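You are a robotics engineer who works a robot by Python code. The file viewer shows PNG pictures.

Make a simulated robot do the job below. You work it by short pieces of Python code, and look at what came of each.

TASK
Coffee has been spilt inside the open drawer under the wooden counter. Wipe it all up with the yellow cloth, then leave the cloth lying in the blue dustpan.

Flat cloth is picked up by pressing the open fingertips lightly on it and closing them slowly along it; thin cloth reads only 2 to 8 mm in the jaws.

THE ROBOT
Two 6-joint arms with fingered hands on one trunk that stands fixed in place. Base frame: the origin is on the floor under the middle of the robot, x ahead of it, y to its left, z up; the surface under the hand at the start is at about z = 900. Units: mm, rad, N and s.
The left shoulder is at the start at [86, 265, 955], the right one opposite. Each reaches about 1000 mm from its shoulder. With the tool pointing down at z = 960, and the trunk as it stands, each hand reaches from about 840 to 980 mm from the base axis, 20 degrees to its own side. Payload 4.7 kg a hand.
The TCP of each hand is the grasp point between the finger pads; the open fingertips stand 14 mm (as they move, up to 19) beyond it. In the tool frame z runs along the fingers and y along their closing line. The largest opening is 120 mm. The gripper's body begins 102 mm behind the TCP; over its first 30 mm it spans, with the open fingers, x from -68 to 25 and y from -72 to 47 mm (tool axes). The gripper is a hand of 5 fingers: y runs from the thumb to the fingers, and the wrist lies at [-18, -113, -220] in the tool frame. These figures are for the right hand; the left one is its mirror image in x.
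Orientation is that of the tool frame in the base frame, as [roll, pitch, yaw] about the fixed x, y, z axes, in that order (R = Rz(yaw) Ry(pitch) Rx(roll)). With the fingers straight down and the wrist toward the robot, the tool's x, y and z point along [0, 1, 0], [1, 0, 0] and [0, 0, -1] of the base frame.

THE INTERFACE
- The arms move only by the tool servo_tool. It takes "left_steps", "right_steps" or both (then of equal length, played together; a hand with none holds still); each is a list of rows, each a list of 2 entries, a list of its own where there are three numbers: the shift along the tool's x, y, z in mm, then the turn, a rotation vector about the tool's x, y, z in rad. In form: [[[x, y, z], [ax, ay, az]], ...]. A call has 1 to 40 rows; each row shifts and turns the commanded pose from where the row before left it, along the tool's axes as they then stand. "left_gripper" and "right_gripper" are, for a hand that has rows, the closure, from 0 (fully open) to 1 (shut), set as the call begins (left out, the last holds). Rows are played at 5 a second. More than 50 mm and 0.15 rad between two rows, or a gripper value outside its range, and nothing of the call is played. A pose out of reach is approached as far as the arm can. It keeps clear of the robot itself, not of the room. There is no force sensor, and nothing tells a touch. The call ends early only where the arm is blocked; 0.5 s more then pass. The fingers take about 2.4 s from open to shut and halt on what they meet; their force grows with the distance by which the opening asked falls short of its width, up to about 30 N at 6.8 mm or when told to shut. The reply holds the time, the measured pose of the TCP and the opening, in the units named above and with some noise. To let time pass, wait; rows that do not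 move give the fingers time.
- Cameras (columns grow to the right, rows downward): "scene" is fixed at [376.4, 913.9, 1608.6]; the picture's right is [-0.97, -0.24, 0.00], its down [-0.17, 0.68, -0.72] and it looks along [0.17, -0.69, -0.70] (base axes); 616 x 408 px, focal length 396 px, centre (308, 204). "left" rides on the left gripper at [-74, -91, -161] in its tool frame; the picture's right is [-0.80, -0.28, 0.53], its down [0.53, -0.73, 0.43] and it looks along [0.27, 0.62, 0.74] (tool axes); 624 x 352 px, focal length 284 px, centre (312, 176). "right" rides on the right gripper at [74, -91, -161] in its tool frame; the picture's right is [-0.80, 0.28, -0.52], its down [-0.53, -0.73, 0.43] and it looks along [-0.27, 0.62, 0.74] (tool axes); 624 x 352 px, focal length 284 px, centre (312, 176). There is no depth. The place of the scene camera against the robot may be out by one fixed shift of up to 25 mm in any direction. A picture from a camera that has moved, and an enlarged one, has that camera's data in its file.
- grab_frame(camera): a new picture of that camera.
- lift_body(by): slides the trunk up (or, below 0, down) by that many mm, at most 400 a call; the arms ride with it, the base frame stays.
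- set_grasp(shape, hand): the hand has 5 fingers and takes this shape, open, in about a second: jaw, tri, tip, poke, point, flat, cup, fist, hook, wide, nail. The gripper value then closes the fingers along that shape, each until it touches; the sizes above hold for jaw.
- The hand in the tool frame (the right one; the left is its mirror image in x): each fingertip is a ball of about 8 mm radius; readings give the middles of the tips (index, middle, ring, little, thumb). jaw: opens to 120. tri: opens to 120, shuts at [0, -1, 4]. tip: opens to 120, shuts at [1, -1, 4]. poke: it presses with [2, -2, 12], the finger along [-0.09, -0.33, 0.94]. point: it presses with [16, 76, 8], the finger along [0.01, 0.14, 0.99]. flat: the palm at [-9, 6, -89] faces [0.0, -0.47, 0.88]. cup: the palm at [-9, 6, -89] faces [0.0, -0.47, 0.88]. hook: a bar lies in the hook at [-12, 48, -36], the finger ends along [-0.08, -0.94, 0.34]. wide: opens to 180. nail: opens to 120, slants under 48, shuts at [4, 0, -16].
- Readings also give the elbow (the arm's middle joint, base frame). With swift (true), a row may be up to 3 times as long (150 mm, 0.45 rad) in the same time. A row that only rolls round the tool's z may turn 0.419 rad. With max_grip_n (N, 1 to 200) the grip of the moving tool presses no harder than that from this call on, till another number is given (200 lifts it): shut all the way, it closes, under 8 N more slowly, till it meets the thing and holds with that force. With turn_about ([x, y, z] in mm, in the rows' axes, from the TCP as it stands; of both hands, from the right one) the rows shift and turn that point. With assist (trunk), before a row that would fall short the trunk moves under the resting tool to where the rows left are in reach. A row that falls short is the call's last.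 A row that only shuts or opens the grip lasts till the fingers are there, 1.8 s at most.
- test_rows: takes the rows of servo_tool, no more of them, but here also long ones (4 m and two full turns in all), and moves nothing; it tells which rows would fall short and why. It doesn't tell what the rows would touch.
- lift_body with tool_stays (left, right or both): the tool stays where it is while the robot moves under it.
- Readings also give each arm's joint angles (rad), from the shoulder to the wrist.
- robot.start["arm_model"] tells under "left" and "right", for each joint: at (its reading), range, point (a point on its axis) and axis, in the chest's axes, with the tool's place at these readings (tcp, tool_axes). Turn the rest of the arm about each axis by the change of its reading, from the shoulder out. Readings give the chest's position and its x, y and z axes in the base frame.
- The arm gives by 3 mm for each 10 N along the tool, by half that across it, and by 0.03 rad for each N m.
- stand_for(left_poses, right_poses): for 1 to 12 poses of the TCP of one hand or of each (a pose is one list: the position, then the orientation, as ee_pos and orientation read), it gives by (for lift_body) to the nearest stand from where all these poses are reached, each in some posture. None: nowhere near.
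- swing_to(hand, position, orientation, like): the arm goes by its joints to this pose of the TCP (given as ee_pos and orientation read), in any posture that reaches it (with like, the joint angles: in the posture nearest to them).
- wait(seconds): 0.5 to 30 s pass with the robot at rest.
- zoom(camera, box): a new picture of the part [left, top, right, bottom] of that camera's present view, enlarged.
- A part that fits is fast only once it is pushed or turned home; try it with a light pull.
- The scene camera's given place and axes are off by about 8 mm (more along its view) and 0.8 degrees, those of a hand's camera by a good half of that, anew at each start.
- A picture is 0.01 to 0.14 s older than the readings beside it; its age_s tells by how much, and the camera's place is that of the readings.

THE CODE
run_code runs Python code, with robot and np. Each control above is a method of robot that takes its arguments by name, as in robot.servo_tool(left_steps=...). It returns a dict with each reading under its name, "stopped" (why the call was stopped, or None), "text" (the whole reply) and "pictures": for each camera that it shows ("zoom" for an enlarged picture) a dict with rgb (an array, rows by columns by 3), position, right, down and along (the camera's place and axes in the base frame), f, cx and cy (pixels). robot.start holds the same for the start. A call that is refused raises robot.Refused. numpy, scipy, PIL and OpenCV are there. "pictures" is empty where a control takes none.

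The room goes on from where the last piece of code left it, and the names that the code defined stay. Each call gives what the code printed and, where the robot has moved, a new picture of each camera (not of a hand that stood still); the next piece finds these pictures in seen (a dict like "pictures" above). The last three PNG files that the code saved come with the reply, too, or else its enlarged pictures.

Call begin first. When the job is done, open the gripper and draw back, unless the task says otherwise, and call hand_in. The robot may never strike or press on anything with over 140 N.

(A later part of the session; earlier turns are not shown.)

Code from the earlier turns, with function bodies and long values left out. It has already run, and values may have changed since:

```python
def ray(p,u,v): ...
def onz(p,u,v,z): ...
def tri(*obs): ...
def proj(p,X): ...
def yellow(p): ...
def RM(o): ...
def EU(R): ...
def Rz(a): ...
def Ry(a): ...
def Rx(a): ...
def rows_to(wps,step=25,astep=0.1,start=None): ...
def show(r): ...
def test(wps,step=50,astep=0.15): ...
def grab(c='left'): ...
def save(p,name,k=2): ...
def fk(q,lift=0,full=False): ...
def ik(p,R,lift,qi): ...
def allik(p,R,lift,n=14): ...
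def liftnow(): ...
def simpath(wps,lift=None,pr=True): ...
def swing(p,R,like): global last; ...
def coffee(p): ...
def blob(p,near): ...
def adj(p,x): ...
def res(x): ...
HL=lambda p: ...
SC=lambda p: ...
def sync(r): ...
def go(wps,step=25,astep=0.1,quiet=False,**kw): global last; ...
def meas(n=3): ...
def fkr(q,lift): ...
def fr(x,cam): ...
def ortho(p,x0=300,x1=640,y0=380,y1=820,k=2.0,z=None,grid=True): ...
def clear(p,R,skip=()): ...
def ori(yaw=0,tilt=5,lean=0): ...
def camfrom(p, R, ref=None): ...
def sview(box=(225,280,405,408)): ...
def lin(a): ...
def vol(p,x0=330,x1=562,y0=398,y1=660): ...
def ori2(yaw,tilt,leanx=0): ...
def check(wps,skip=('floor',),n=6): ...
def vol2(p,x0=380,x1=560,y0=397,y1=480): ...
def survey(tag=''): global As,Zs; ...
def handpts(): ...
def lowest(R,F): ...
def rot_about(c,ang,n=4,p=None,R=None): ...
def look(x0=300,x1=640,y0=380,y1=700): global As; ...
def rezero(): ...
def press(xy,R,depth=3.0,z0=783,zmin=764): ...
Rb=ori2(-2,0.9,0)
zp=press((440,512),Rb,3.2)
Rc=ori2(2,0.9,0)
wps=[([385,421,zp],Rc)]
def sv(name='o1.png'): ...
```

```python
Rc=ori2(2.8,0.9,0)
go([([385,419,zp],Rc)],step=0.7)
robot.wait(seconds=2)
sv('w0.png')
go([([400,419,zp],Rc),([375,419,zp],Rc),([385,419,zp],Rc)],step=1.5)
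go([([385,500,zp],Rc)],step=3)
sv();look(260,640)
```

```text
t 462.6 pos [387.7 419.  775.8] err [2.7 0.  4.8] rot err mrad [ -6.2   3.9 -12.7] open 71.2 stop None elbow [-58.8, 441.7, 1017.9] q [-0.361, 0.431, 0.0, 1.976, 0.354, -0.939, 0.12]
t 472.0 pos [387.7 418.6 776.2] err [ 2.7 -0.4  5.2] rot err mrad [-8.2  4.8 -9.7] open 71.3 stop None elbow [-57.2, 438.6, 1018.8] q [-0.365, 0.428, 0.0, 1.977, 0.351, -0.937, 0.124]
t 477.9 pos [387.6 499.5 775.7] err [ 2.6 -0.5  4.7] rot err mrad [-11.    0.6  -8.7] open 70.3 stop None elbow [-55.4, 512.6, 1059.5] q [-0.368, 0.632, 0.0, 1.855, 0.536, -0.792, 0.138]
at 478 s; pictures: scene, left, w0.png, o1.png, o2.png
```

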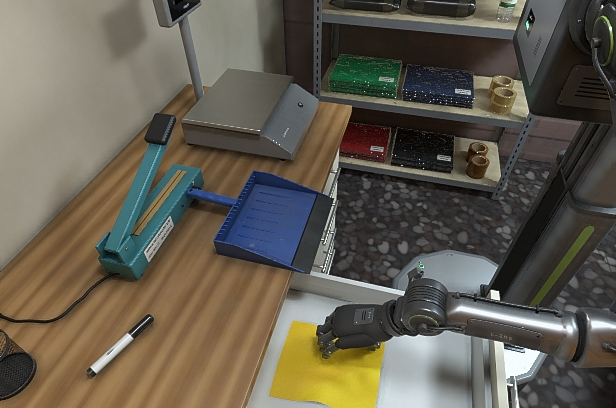

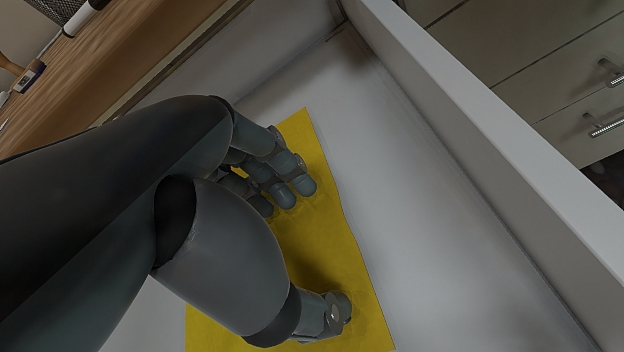

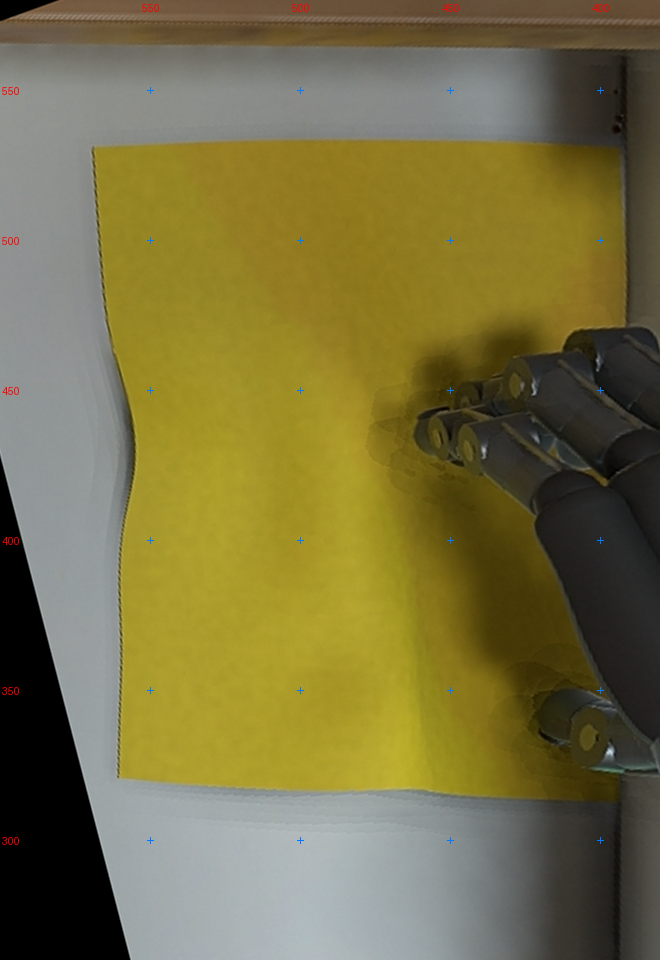

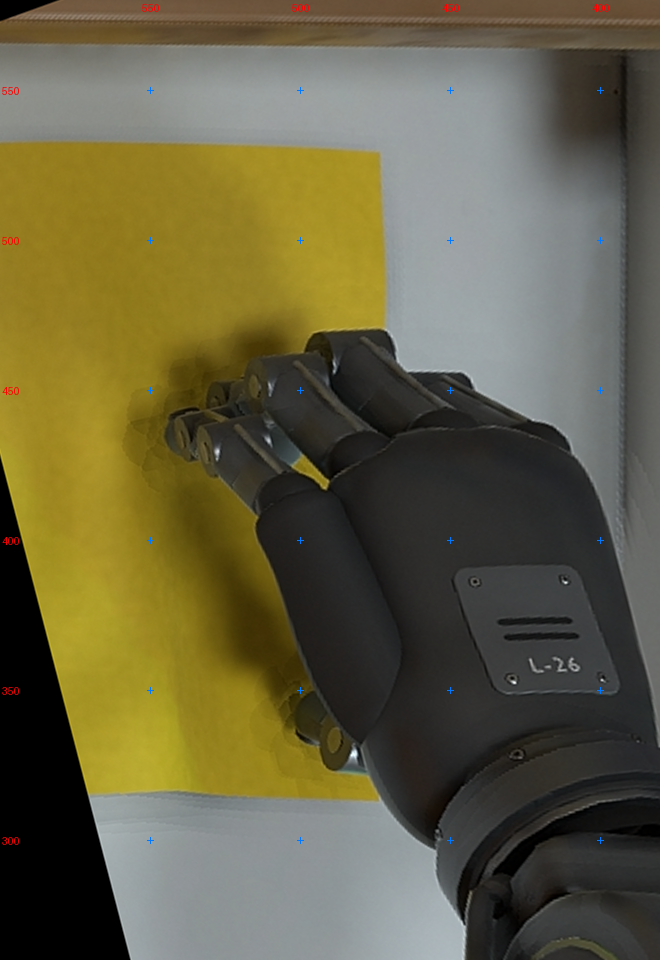

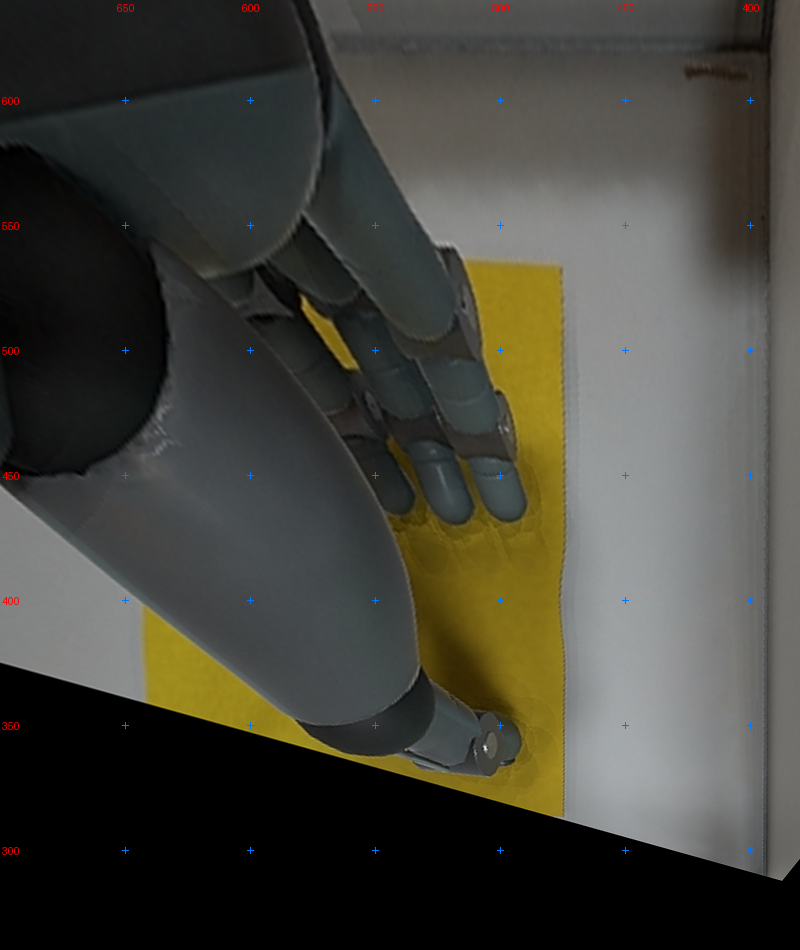

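```python
go([([385,500,795],Rc)],step=4)
Rd=ori2(0,0.9,0)
go([([368,545,795],Rd)],step=8)
zp=press((368,545),Rd,3.2)
wps=[([378,480,zp],Rd),([378,463,zp],Rd),([455,463,zp],Rd)];check(wps)
go(wps[:1],step=3);go(wps[1:2],step=1)
go([([425,463,zp],Rd)],step=2)
look(300,640);sv()
```

```text
t 479.4 pos [386.4 500.1 793.4] err [ 1.4  0.1 -1.6] rot err mrad [-11.    0.6  -8.7] open 71.3 stop None elbow [-56.0, 525.6, 1073.1] q [-0.38, 0.667, 0.0, 1.911, 0.531, -0.82, 0.187]
t 481.3 pos [369.8 545.6 794.7] err [ 1.8  0.6 -0.3] rot err mrad [-6.   8.1 -6.8] open 71.3 stop None elbow [-64.2, 559.8, 1106.0] q [-0.419, 0.78, 0.0, 1.834, 0.7, -0.703, 0.086]
press: cmd z 771.0 meas [369.2, 544.5, 774.6] free offset -1.0 lag 3.6 open 72.7
clearance {'lip': (1, 'body')}
t 492.8 pos [382.7 482.1 776.6] err [4.7 2.1 5.6] rot err mrad [-4.  -1.9 -7.8] open 70.8 stop None elbow [-60.1, 505.0, 1056.1] q [-0.382, 0.599, 0.0, 1.89, 0.527, -0.808, 0.08]
t 496.5 pos [381.4 463.3 775.3] err [3.4 0.3 4.3] rot err mrad [-3.   4.1 -9.8] open 72.9 stop None elbow [-60.6, 489.3, 1044.4] q [-0.38, 0.557, 0.0, 1.918, 0.489, -0.846, 0.082]
t 501.8 pos [429.  460.6 775.3] err [ 4.  -2.4  4.3] rot err mrad [-4.   1.1 -5.8] open 71.4 stop None elbow [-15.5, 487.3, 1029.3] q [-0.272, 0.539, 0.0, 1.848, 0.489, -0.885, 0.072]
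at 503 s; pictures: scene, left, o2.png, o1.png
```

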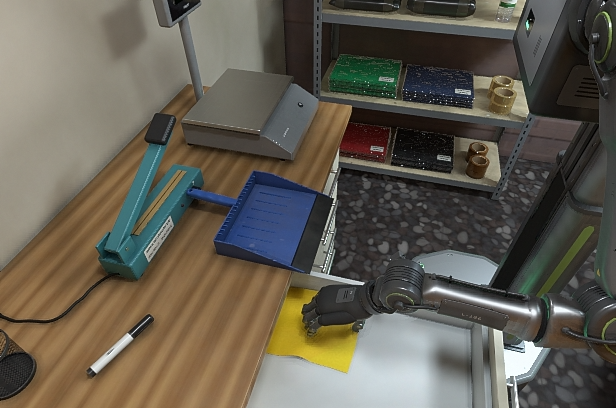

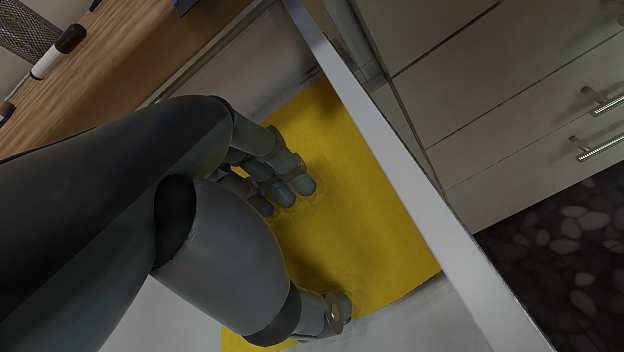

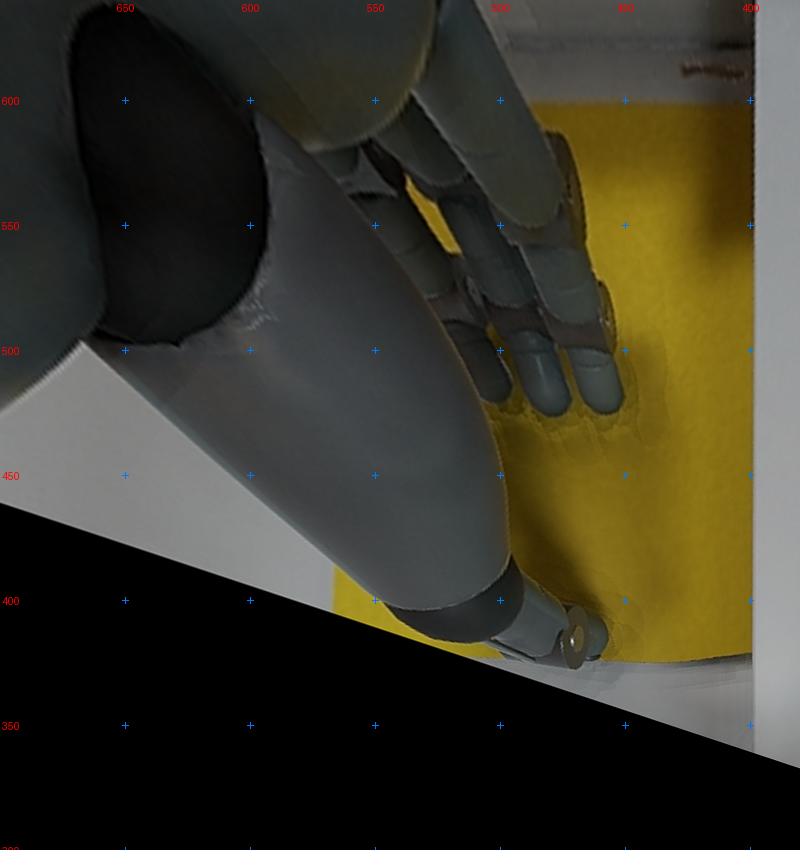

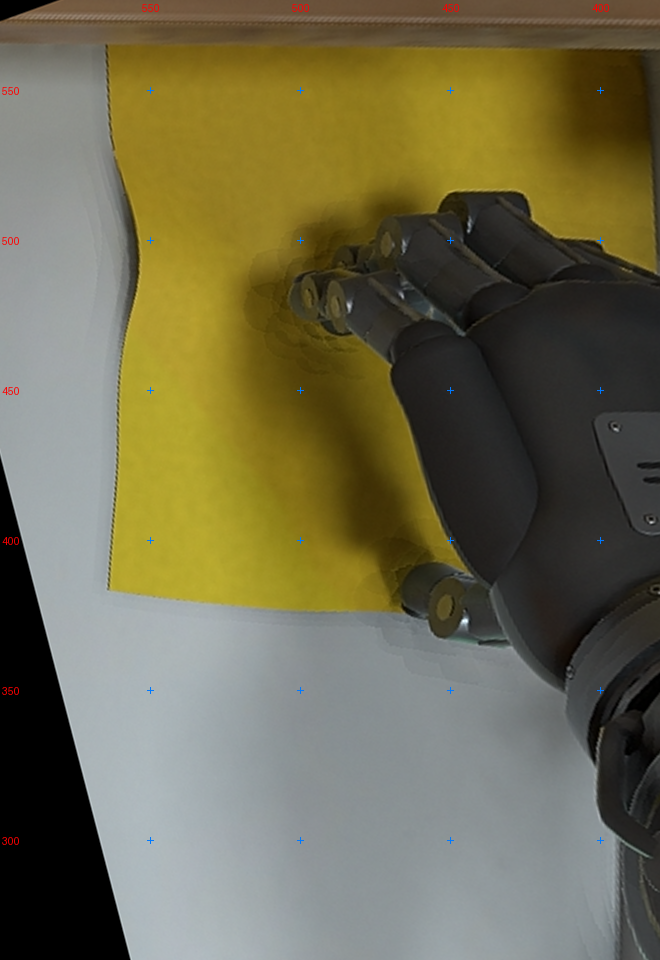

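```python
go([([428,468,zp],Rd)],step=1)
go([([448,468,zp],Rd)],step=0.7)
robot.wait(seconds=2)
save(grab(),'w0.png')
go([([448,490,zp],Rd),([448,467,zp],Rd)],step=1.5)
robot.wait(seconds=1)
go([([400,520,zp],Rd)],step=3)
look(300,640)
save(robot.zoom(camera='left',box=[290,10,430,110])['pictures']['zoom'],'w1.png',2)
```

```text
t 504.4 pos [432.6 466.  774.6] err [ 4.6 -2.   3.6] rot err mrad [-7.   2.1 -4.8] open 72.0 stop None elbow [-9.8, 487.0, 1033.4] q [-0.264, 0.546, 0.0, 1.836, 0.501, -0.885, 0.07]
t 511.1 pos [453.  467.  774.7] err [ 5.  -1.   3.7] rot err mrad [-3.   4.1 -4.8] open 72.0 stop None elbow [4.5, 486.4, 1024.0] q [-0.218, 0.541, 0.0, 1.801, 0.499, -0.901, 0.061]
t 519.6 pos [452.5 468.6 775.8] err [4.5 1.6 4.8] rot err mrad [-3.   1.1 -6.8] open 72.2 stop None elbow [6.4, 487.9, 1027.1] q [-0.218, 0.543, 0.0, 1.801, 0.499, -0.897, 0.059]
t 525.9 pos [406.1 518.7 774.4] err [ 6.1 -1.3  3.4] rot err mrad [-8.   2.1 -4.8] open 71.6 stop None elbow [-32.3, 529.0, 1065.5] q [-0.323, 0.672, 0.0, 1.784, 0.635, -0.77, 0.045]
at 526 s; pictures: scene, left, w0.png, o2.png, w1.png
```

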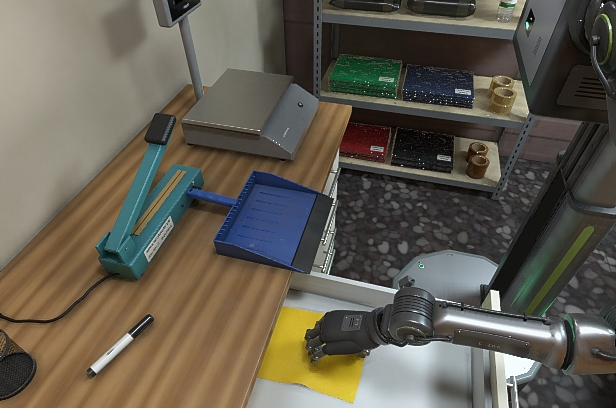

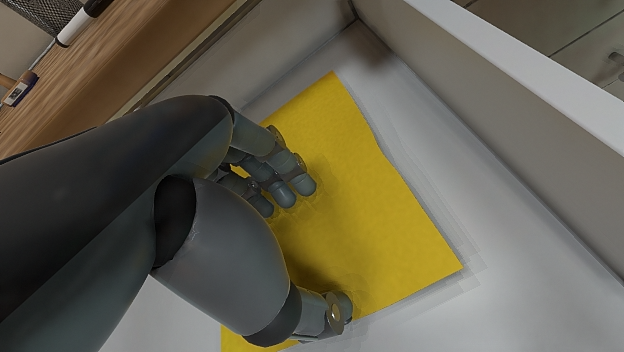

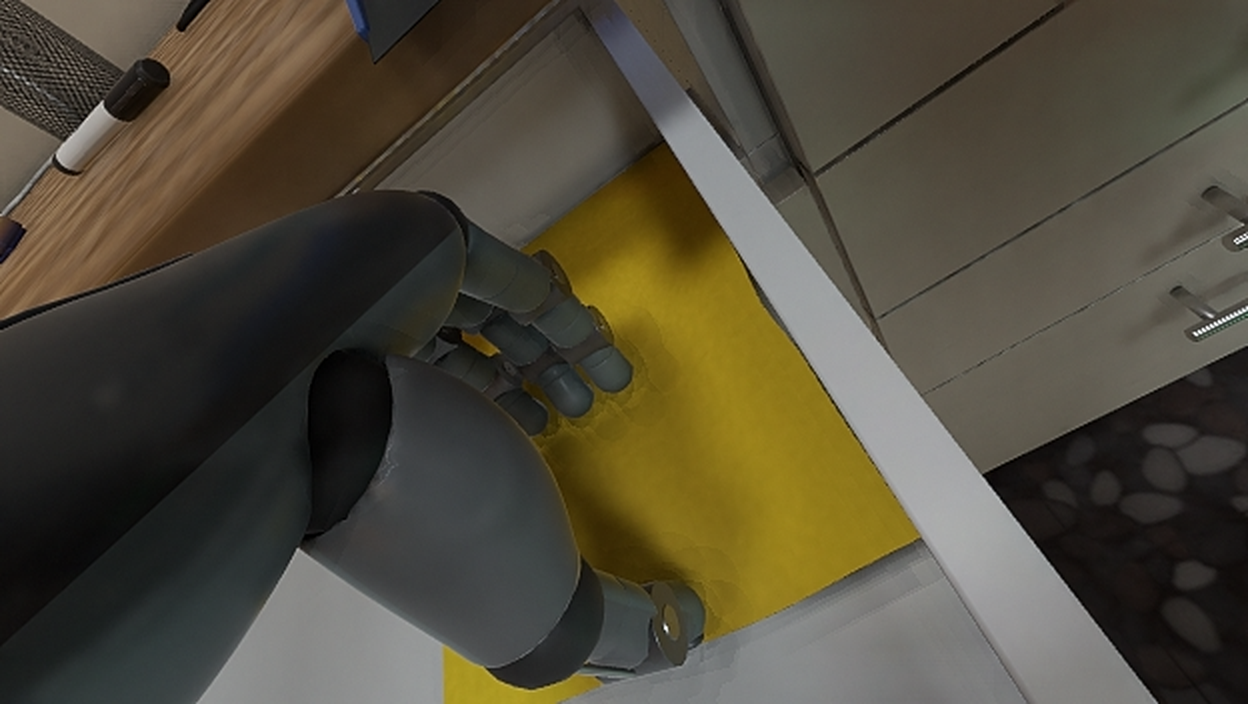

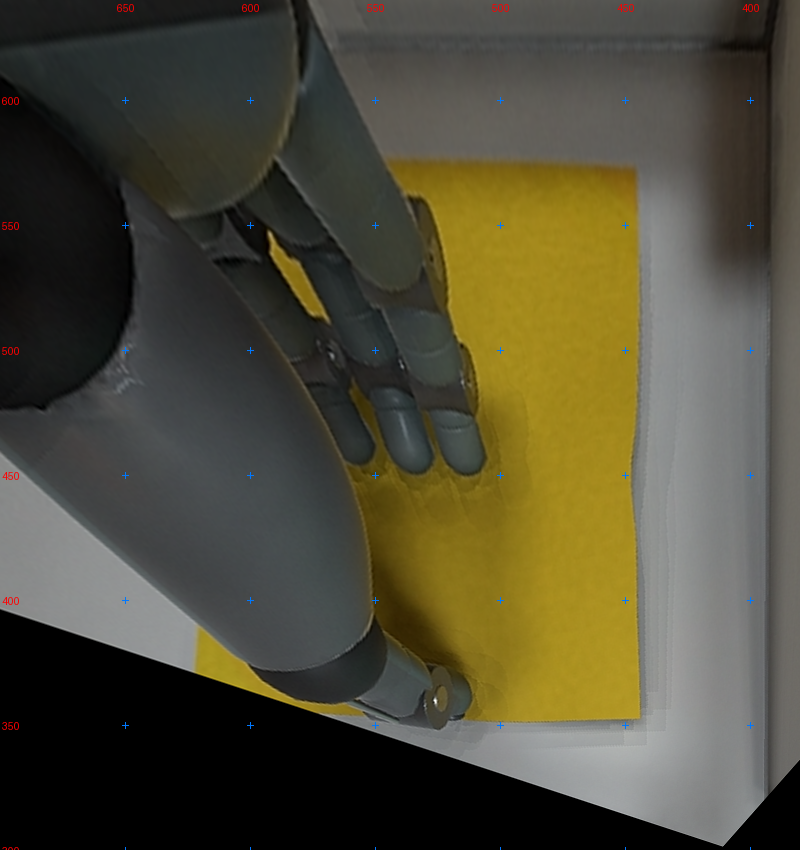

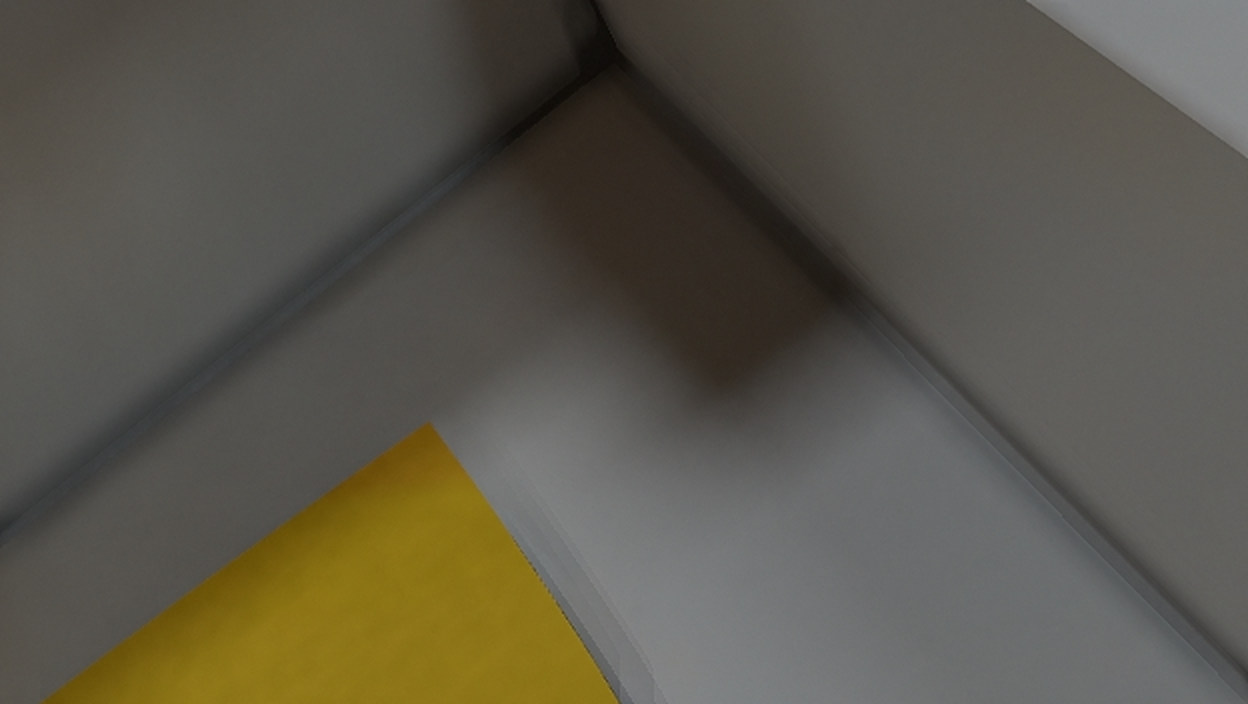

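```python
go([([400,520,795],Rd)],step=4);rezero()
wps=[([380,620,860],ori2(10,5,0)),([330,700,880],ori2(45,5,0))];check(wps);simpath(wps)
```

```text
t 527.6 pos [403.9 520.  793.1] err [ 3.9  0.  -1.9] rot err mrad [-8.   3.1 -5.8] open 71.7 stop None elbow [-34.9, 541.6, 1076.5] q [-0.337, 0.709, 0.0, 1.838, 0.632, -0.796, 0.096]
rezero [ 6.4  0.6 -2.2]
clearance {}
[400. 545. 810.] e 0.0 q [-0.36, 0.78, 0.0, 1.84, 0.63, -0.75, 0.18] elbow [ -41.  562. 1098.] wrist [ 278.  558. 1026.]
[393. 570. 826.] e 0.0 q [-0.4, 0.85, 0.0, 1.85, 0.63, -0.7, 0.28] elbow [ -49.  583. 1124.] wrist [ 268.  577. 1041.]
[387. 595. 843.] e 0.0 q [-0.44, 0.93, 0.0, 1.86, 0.62, -0.65, 0.38] elbow [ -56.  603. 1153.] wrist [ 257.  596. 1055.]
[380. 620. 860.] e 0.0 q [-0.48, 1.01, 0.0, 1.86, 0.61, -0.59, 0.5] elbow [ -60.  621. 1183.] wrist [ 247.  615. 1070.]
[368. 640. 865.] e 0.0 q [-0.51, 1.03, 0.0, 1.88, 0.44, -0.63, 0.77] elbow [ -68.  625. 1195.] wrist [ 237.  614. 1075.]
[355. 660. 870.] e 0.0 q [-0.53, 1.05, 0.0, 1.9, 0.33, -0.7, 1.0] elbow [ -73.  629. 1205.] wrist [ 230.  615. 1080.]
[342. 680. 875.] e 0.0 q [-0.55, 1.07, 0.0, 1.91, 0.26, -0.79, 1.19] elbow [ -75.  633. 1215.] wrist [ 225.  616. 1085.]
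[330. 700. 880.] e 0.0 q [-0.56, 1.09, 0.0, 1.91, 0.22, -0.88, 1.35] elbow [ -74.  637. 1224.] wrist [ 224.  619. 1090.]
at 528 s; pictures: scene, left
```

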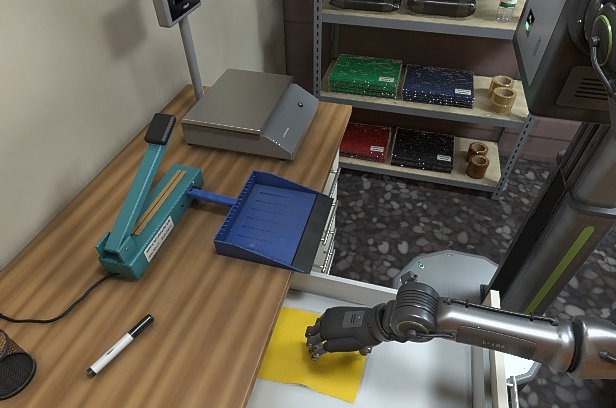

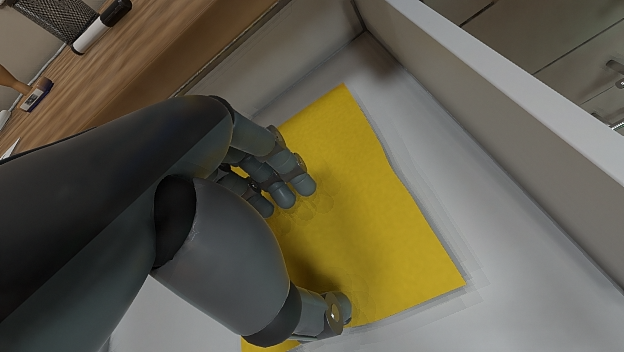

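```python
go(wps,step=12,astep=0.06,left_gripper=0.9)
A1=HL(grab());ortho(A1,x0=240,x1=640,y0=480,y1=830,k=2.5).save('o1.png')
wps=[([260,740,900],ori2(45,5,0))];check(wps);simpath(wps)
go(wps,step=12)
A2=HL(grab());ortho(A2,x0=200,x1=600,y0=480,y1=830,k=2.5).save('o2.png')
```

```text
t 533.1 pos [330.  700.8 880.8] err [0.  0.8 0.8] rot err mrad [-10.4   0.5  -2.2] open 9.8 stop None elbow [-74.1, 638.4, 1232.8] q [-0.578, 1.108, 0.0, 1.923, 0.225, -0.871, 1.365]
clearance {}
[312. 710. 885.] e 0.0 q [-0.62, 1.14, 0.0, 1.91, 0.21, -0.83, 1.41] elbow [ -83.  643. 1248.] wrist [ 206.  629. 1095.]
[295. 720. 890.] e 0.0 q [-0.68, 1.19, 0.0, 1.91, 0.19, -0.78, 1.48] elbow [ -89.  649. 1272.] wrist [ 189.  639. 1100.]
[278. 730. 895.] e 0.0 q [-0.74, 1.23, 0.0, 1.91, 0.16, -0.72, 1.56] elbow [ -94.  655. 1297.] wrist [ 171.  649. 1105.]
[260. 740. 900.] e 0.0 q [-0.81, 1.28, 0.0, 1.9, 0.12, -0.67, 1.64] elbow [ -97.  659. 1321.] wrist [ 154.  659. 1110.]
t 535.0 pos [259.3 740.5 899.5] err [-0.7  0.5 -0.5] rot err mrad [-9.7  1.2 -2.2] open 9.8 stop None elbow [-97.8, 662.1, 1331.8] q [-0.829, 1.297, 0.0, 1.911, 0.105, -0.661, 1.679]
at 535 s; pictures: scene, left, o1.png, o2.png
```

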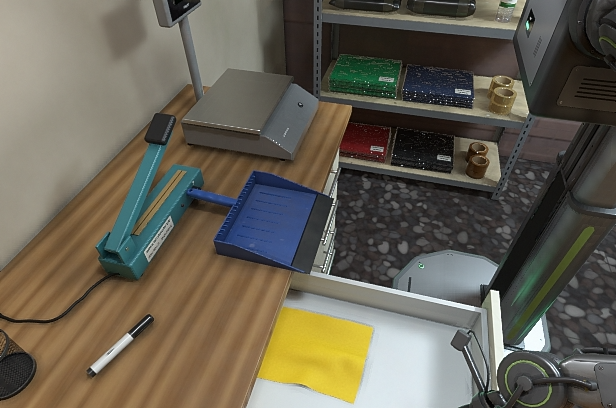

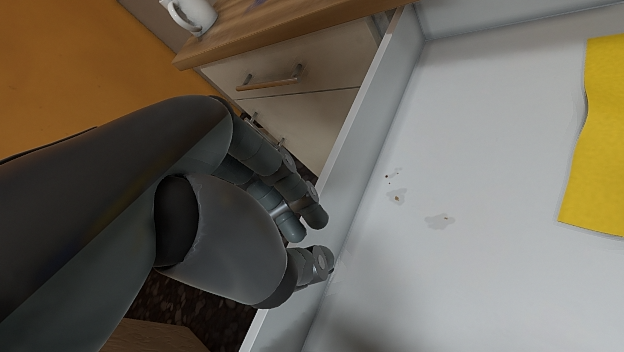

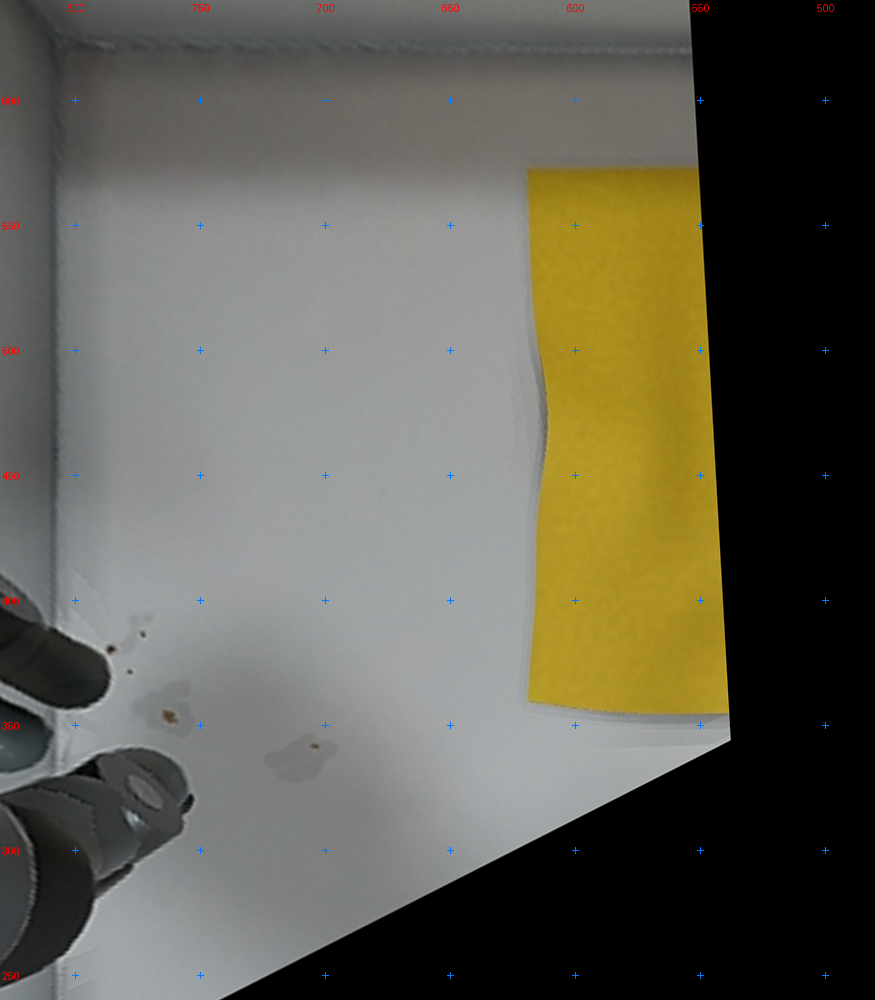

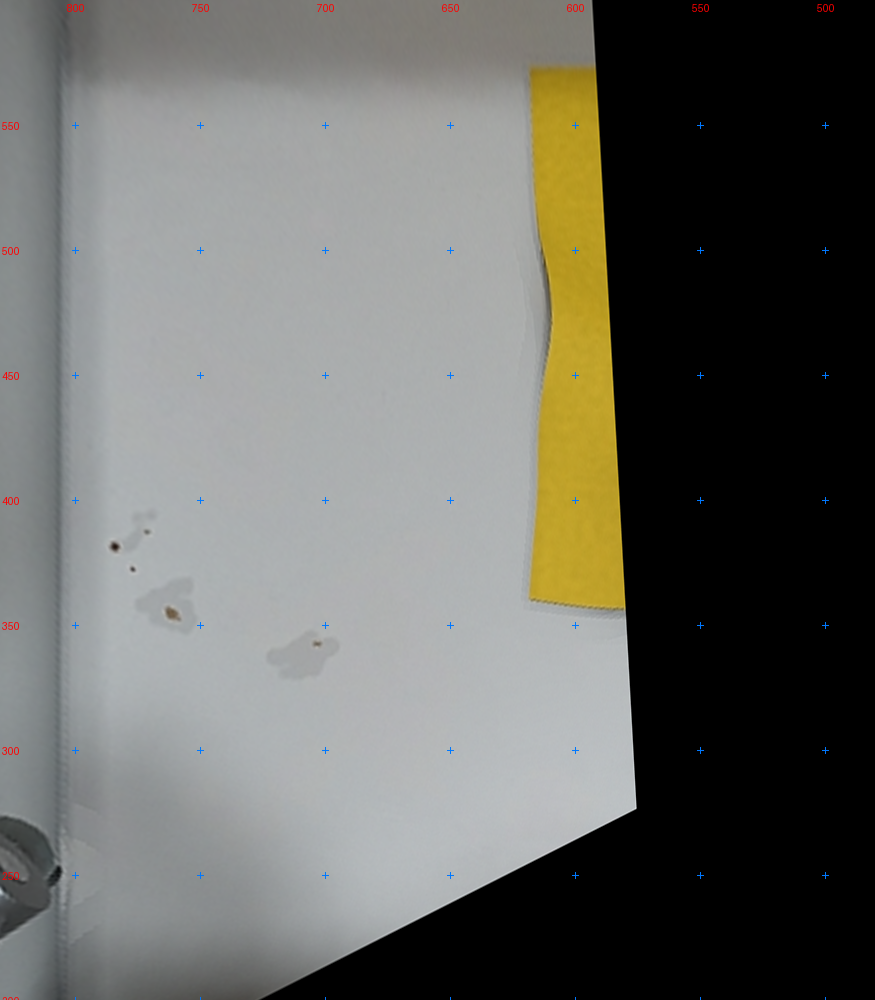

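```python
wps=[([340,680,870],ori2(30,5,0)),([440,530,820],Rd),([440,530,795],Rd)];check(wps)
go(wps,step=12,astep=0.06,left_gripper=0.4)
zp=press((440,530),Rd,3.2)
wps=[([350,570,zp],Rd),([345,690,zp],Rd),([345,720,zp],Rd)];check(wps);simpath(wps[1:])
go(wps[:2],step=3)
look(220,560,520,830)
```

```text
clearance {}
t 541.0 pos [438.2 529.3 795.6] err [-1.8 -0.7  0.6] rot err mrad [-11.    0.1  -0.8] open 69.1 stop None elbow [-5.7, 543.1, 1070.9] q [-0.262, 0.712, 0.0, 1.777, 0.66, -0.813, 0.075]
press: cmd z 771.0 meas [438.7, 529.5, 775.7] free offset 1.3 lag 3.4 open 72.2
clearance {'lwall': (20, 'lit')}
[416. 570. 771.] e 0.0 q [-0.28, 0.75, 0.0, 1.64, 0.78, -0.69, -0.05] elbow [ -13.  555. 1083.] wrist [299. 588. 989.]
[392. 610. 771.] e 0.0 q [-0.33, 0.82, 0.0, 1.58, 0.93, -0.61, -0.15] elbow [ -25.  576. 1108.] wrist [276. 628. 989.]
[369. 650. 771.] e 0.0 q [-0.36, 0.88, 0.0, 1.5, 1.13, -0.54, -0.31] elbow [ -34.  593. 1131.] wrist [252. 668. 989.]
[345. 690. 771.] e 0.0 q [-0.39, 0.93, 0.0, 1.41, 1.37, -0.49, -0.53] elbow [ -39.  605. 1150.] wrist [228. 708. 989.]
[345. 698. 771.] e 0.0 q [-0.38, 0.94, 0.0, 1.38, 1.41, -0.49, -0.57] elbow [ -36.  607. 1151.] wrist [228. 715. 989.]
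[345. 705. 771.] e 0.0 q [-0.37, 0.94, 0.0, 1.36, 1.45, -0.5, -0.61] elbow [ -32.  609. 1152.] wrist [228. 723. 989.]
[345. 712. 771.] e 0.0 q [-0.37, 0.95, 0.0, 1.33, 1.49, -0.5, -0.66] elbow [ -29.  611. 1153.] wrist [228. 730. 989.]
[345. 720. 771.] e 0.0 q [-0.36, 0.95, 0.0, 1.3, 1.53, -0.51, -0.7] elbow [ -26.  612. 1154.] wrist [228. 738. 989.]
t 563.1 pos [346.8 686.7 774.1] err [ 1.8 -3.3  3.1] rot err mrad [-12.    2.1   0.2] open 41.5 stop None elbow [-40.0, 608.4, 1154.2] q [-0.396, 0.944, 0.0, 1.429, 1.367, -0.496, -0.503]
at 563 s; pictures: scene, left, o2.png
```

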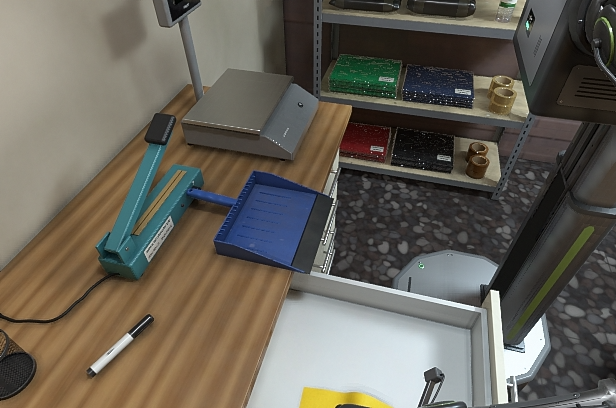

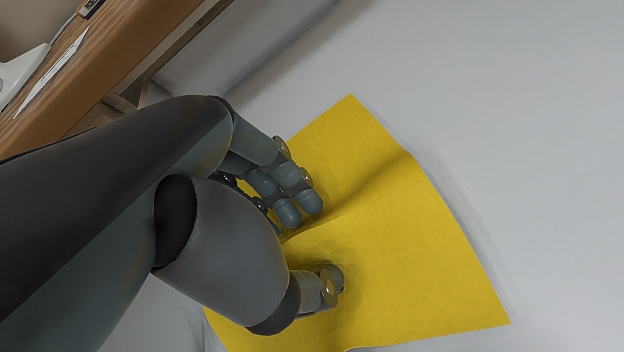

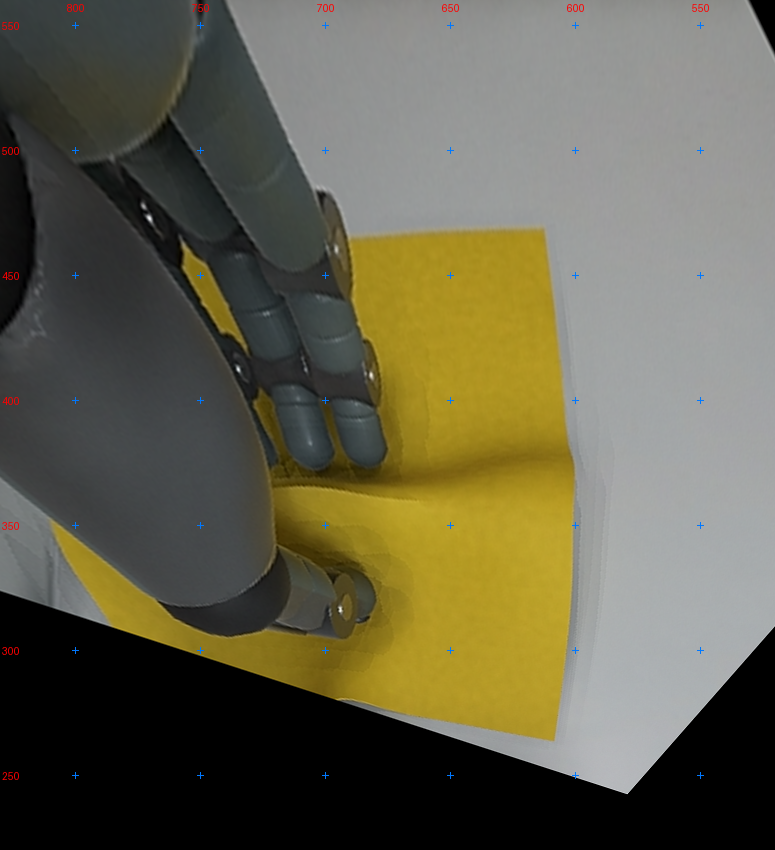

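```python
go([([345,690,800],Rd)],step=4)
robot.wait(seconds=1)
look(220,560,520,830);As0=As
import shutil;shutil.copy('o2.png','o1.png')
zp=press((352,690),Rd,3.0)
look(220,560,520,830)
```

```text
t 565.5 pos [346.1 688.  798. ] err [ 1.1 -2.  -2. ] rot err mrad [-10.    0.1  -1.8] open 69.1 stop None elbow [-50.5, 620.6, 1176.6] q [-0.438, 0.998, 0.0, 1.501, 1.342, -0.482, -0.414]
press: cmd z 772.5 meas [354.0, 688.4, 776.5] free offset -0.8 lag 4.0 open 71.6
at 576 s; pictures: scene, left, o1.png, o2.png
```

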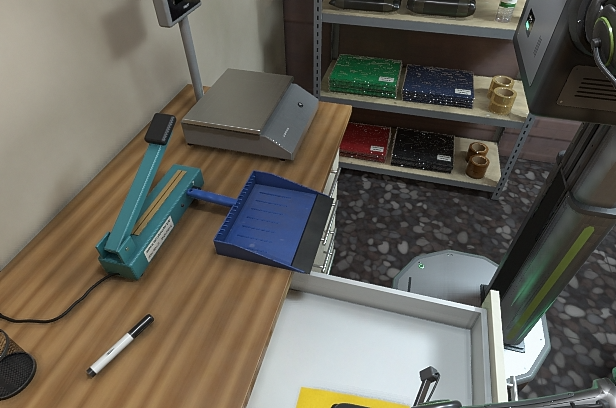

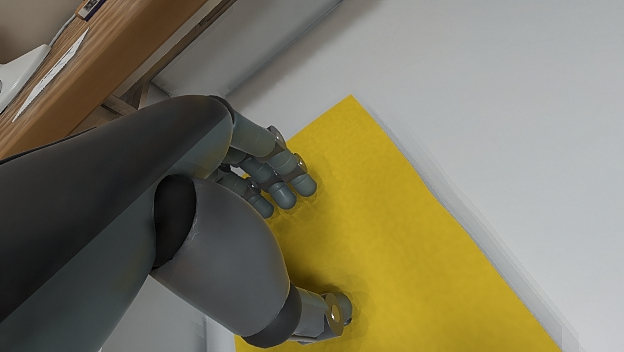

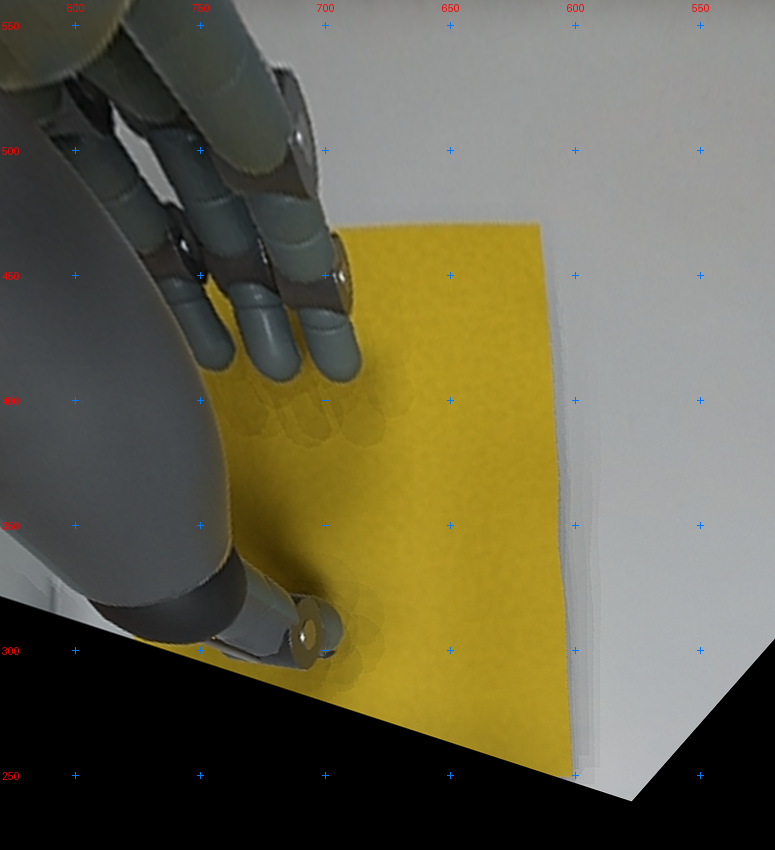

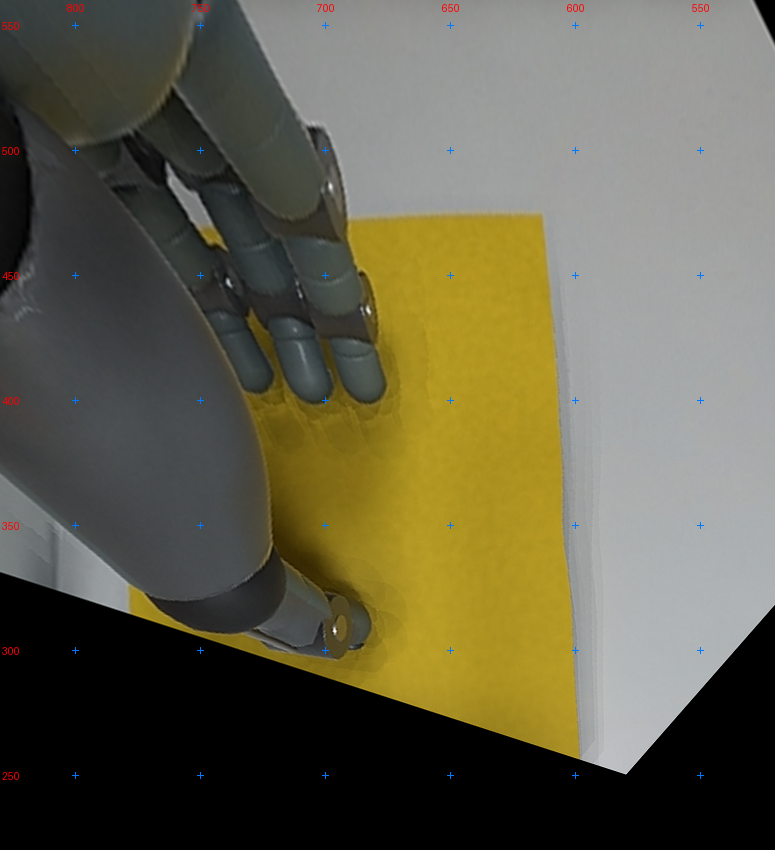

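```python
Re=ori2(-3.3,0.9,0)
wps=[([352,719,zp],Re)];check(wps)
go(wps,step=0.8,astep=0.004)
robot.wait(seconds=1.5)
save(grab(),'w0.png')
go([([375,719,zp],Re),([335,719,zp],Re),([355,719,zp],Re)],step=1.8)
go([([385,590,zp],Re)],step=3.5)
go([([385,590,800],Re)],step=4)
wps=[([350,660,870],ori2(25,5,0)),([275,735,895],ori2(45,5,0))];check(wps)
go(wps,step=12,astep=0.06,left_gripper=0.9)
A2=HL(grab());ortho(A2,x0=200,x1=640,y0=480,y1=830,k=2.5).save('o2.png')
```

```text
clearance {'lwall': (21, 'body')}
t 583.8 pos [356.7 715.3 776.1] err [ 4.7 -3.7  3.6] rot err mrad [-0.8  3.2 -2.2] open 71.7 stop None elbow [-21.1, 616.0, 1153.9] q [-0.342, 0.965, 0.0, 1.306, 1.574, -0.545, -0.764]
t 597.0 pos [358.4 717.6 775.2] err [ 3.4 -1.4  2.7] rot err mrad [-1.5  8.2 -3.2] open 72.1 stop None elbow [-14.0, 615.7, 1154.5] q [-0.33, 0.965, 0.0, 1.295, 1.566, -0.553, -0.761]
t 605.3 pos [390.5 590.6 774.8] err [5.5 0.6 2.3] rot err mrad [-0.5  8.2 -4.2] open 71.6 stop None elbow [-33.3, 574.0, 1110.7] q [-0.344, 0.817, 0.0, 1.641, 0.932, -0.639, -0.182]
t 607.2 pos [389.6 589.6 800.5] err [ 4.6 -0.4  0.5] rot err mrad [-3.8  3.3 -2.2] open 71.5 stop None elbow [-37.2, 589.3, 1129.0] q [-0.37, 0.867, 0.0, 1.712, 0.916, -0.648, -0.096]
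clearance {}
t 611.5 pos [279.9 736.  895.8] err [4.9 1.  0.8] rot err mrad [-9.7  1.2 -4.2] open 12.0 stop None elbow [-87.7, 661.0, 1305.2] q [-0.754, 1.255, 0.0, 1.899, 0.169, -0.698, 1.573]
at 612 s; pictures: scene, left, w0.png, o2.png
```

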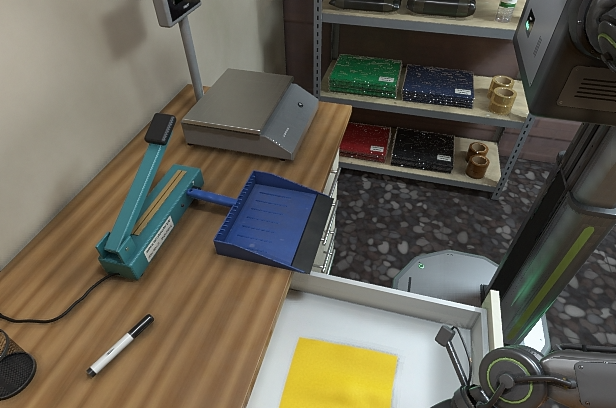

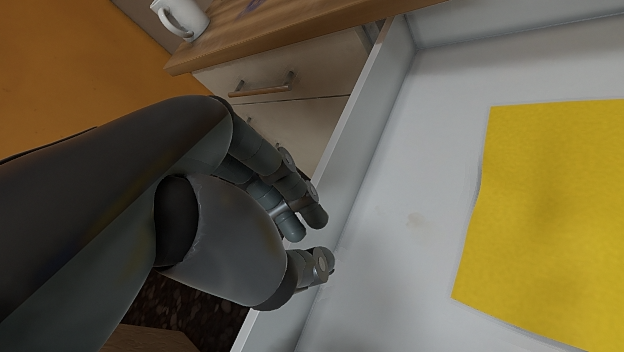

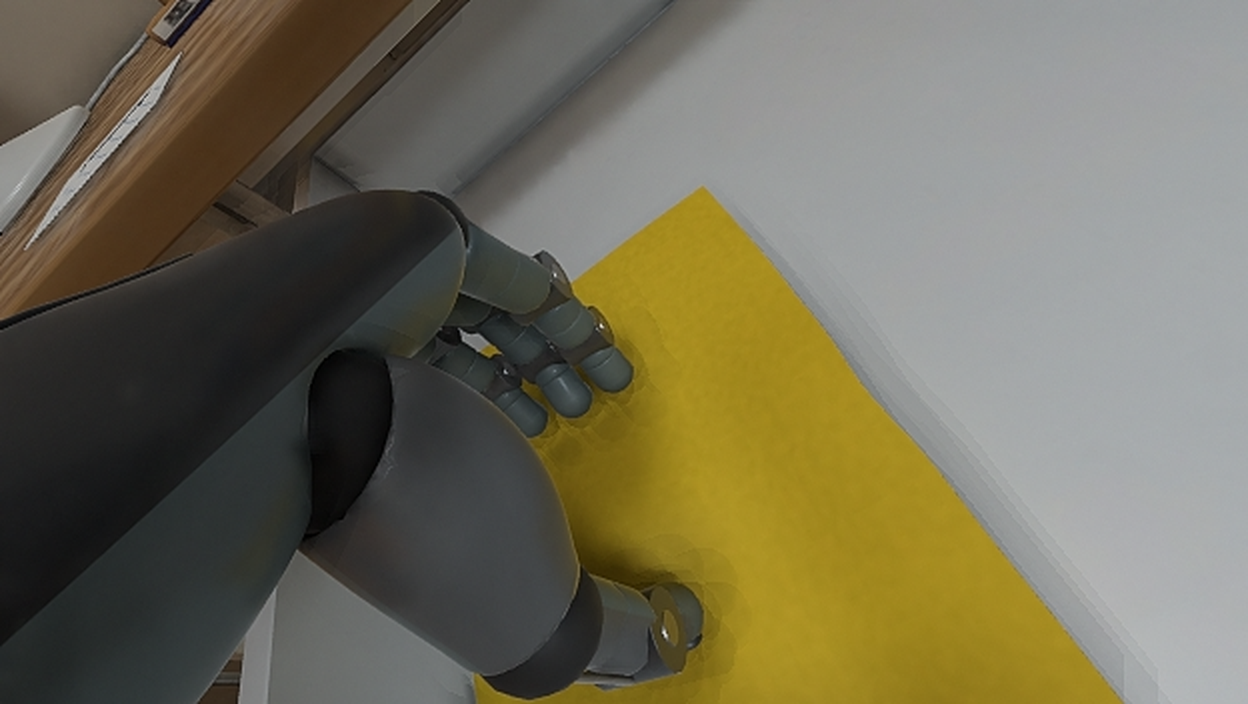

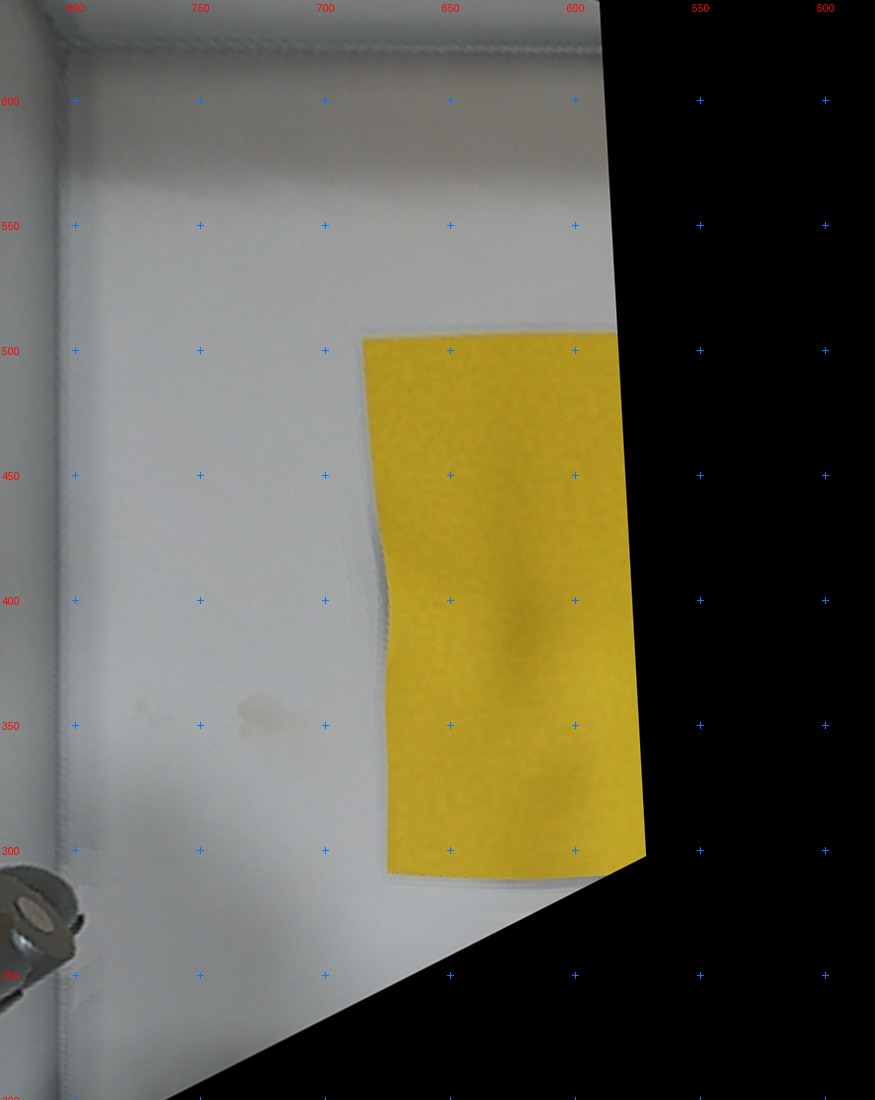

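```python
rezero()
wps=[([350,660,870],ori2(25,5,0)),([395,597,820],Rd),([395,597,795],Rd)];check(wps)
go(wps,step=12,astep=0.06,left_gripper=0.4)
zp=press((395,597),Rd,3.0)
wps=[([325,690,zp],Rd)]+[([312+16*np.cos(a),703+12*np.sin(a),zp],Rd) for a in np.linspace(-0.8,-0.8+4*np.pi,17)]+[([350,712,zp],Rd),([400,715,zp],Rd),([415,590,zp],Rd)]
check(wps)
go(wps,step=3.5)
go([([415,590,800],Rd)],step=4)
wps=[([350,660,870],ori2(25,5,0)),([275,735,895],ori2(45,5,0))];check(wps)
go(wps,step=12,astep=0.06,left_gripper=0.9)
A2=HL(grab());ortho(A2,x0=200,x1=640,y0=480,y1=830,k=2.5).save('o2.png')
ortho(sview((240,270,500,408)),x0=120,x1=580,y0=380,y1=680,k=2.5).save('o1.png')
```

```text
rezero [4.9 0.8 0.9]
clearance {}
t 616.6 pos [394.9 595.4 794.9] err [-0.1 -1.6 -0.1] rot err mrad [-5.   2.1 -0.8] open 71.3 stop None elbow [-34.7, 585.1, 1120.8] q [-0.358, 0.853, 0.0, 1.695, 0.857, -0.649, -0.017]
press: cmd z 771.0 meas [395.7, 594.5, 774.7] free offset -1.1 lag 3.7 open 71.6
clearance {'lwall': (25, 'lit')}
t 655.8 pos [414.9 588.3 775.4] err [-0.1 -1.7  4.4] rot err mrad [ 1.   0.1 -7.8] open 33.3 stop None elbow [-14.5, 570.4, 1094.3] q [-0.291, 0.787, 0.0, 1.625, 0.845, -0.668, -0.089]
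t 657.9 pos [413.6 586.5 797.9] err [-1.4 -3.5 -2.1] rot err mrad [-7.   4.1 -2.8] open 70.0 stop None elbow [-22.8, 581.4, 1111.7] q [-0.314, 0.833, 0.0, 1.695, 0.831, -0.691, -0.007]
clearance {}
t 662.4 pos [273.8 732.2 890.6] err [-1.2 -2.8 -4.4] rot err mrad [-11.1   4.   -5.2] open 12.2 stop None elbow [-96.6, 654.1, 1303.6] q [-0.763, 1.239, 0.0, 1.909, 0.154, -0.703, 1.573]
at 662 s; pictures: scene, left, o2.png, o1.png
```

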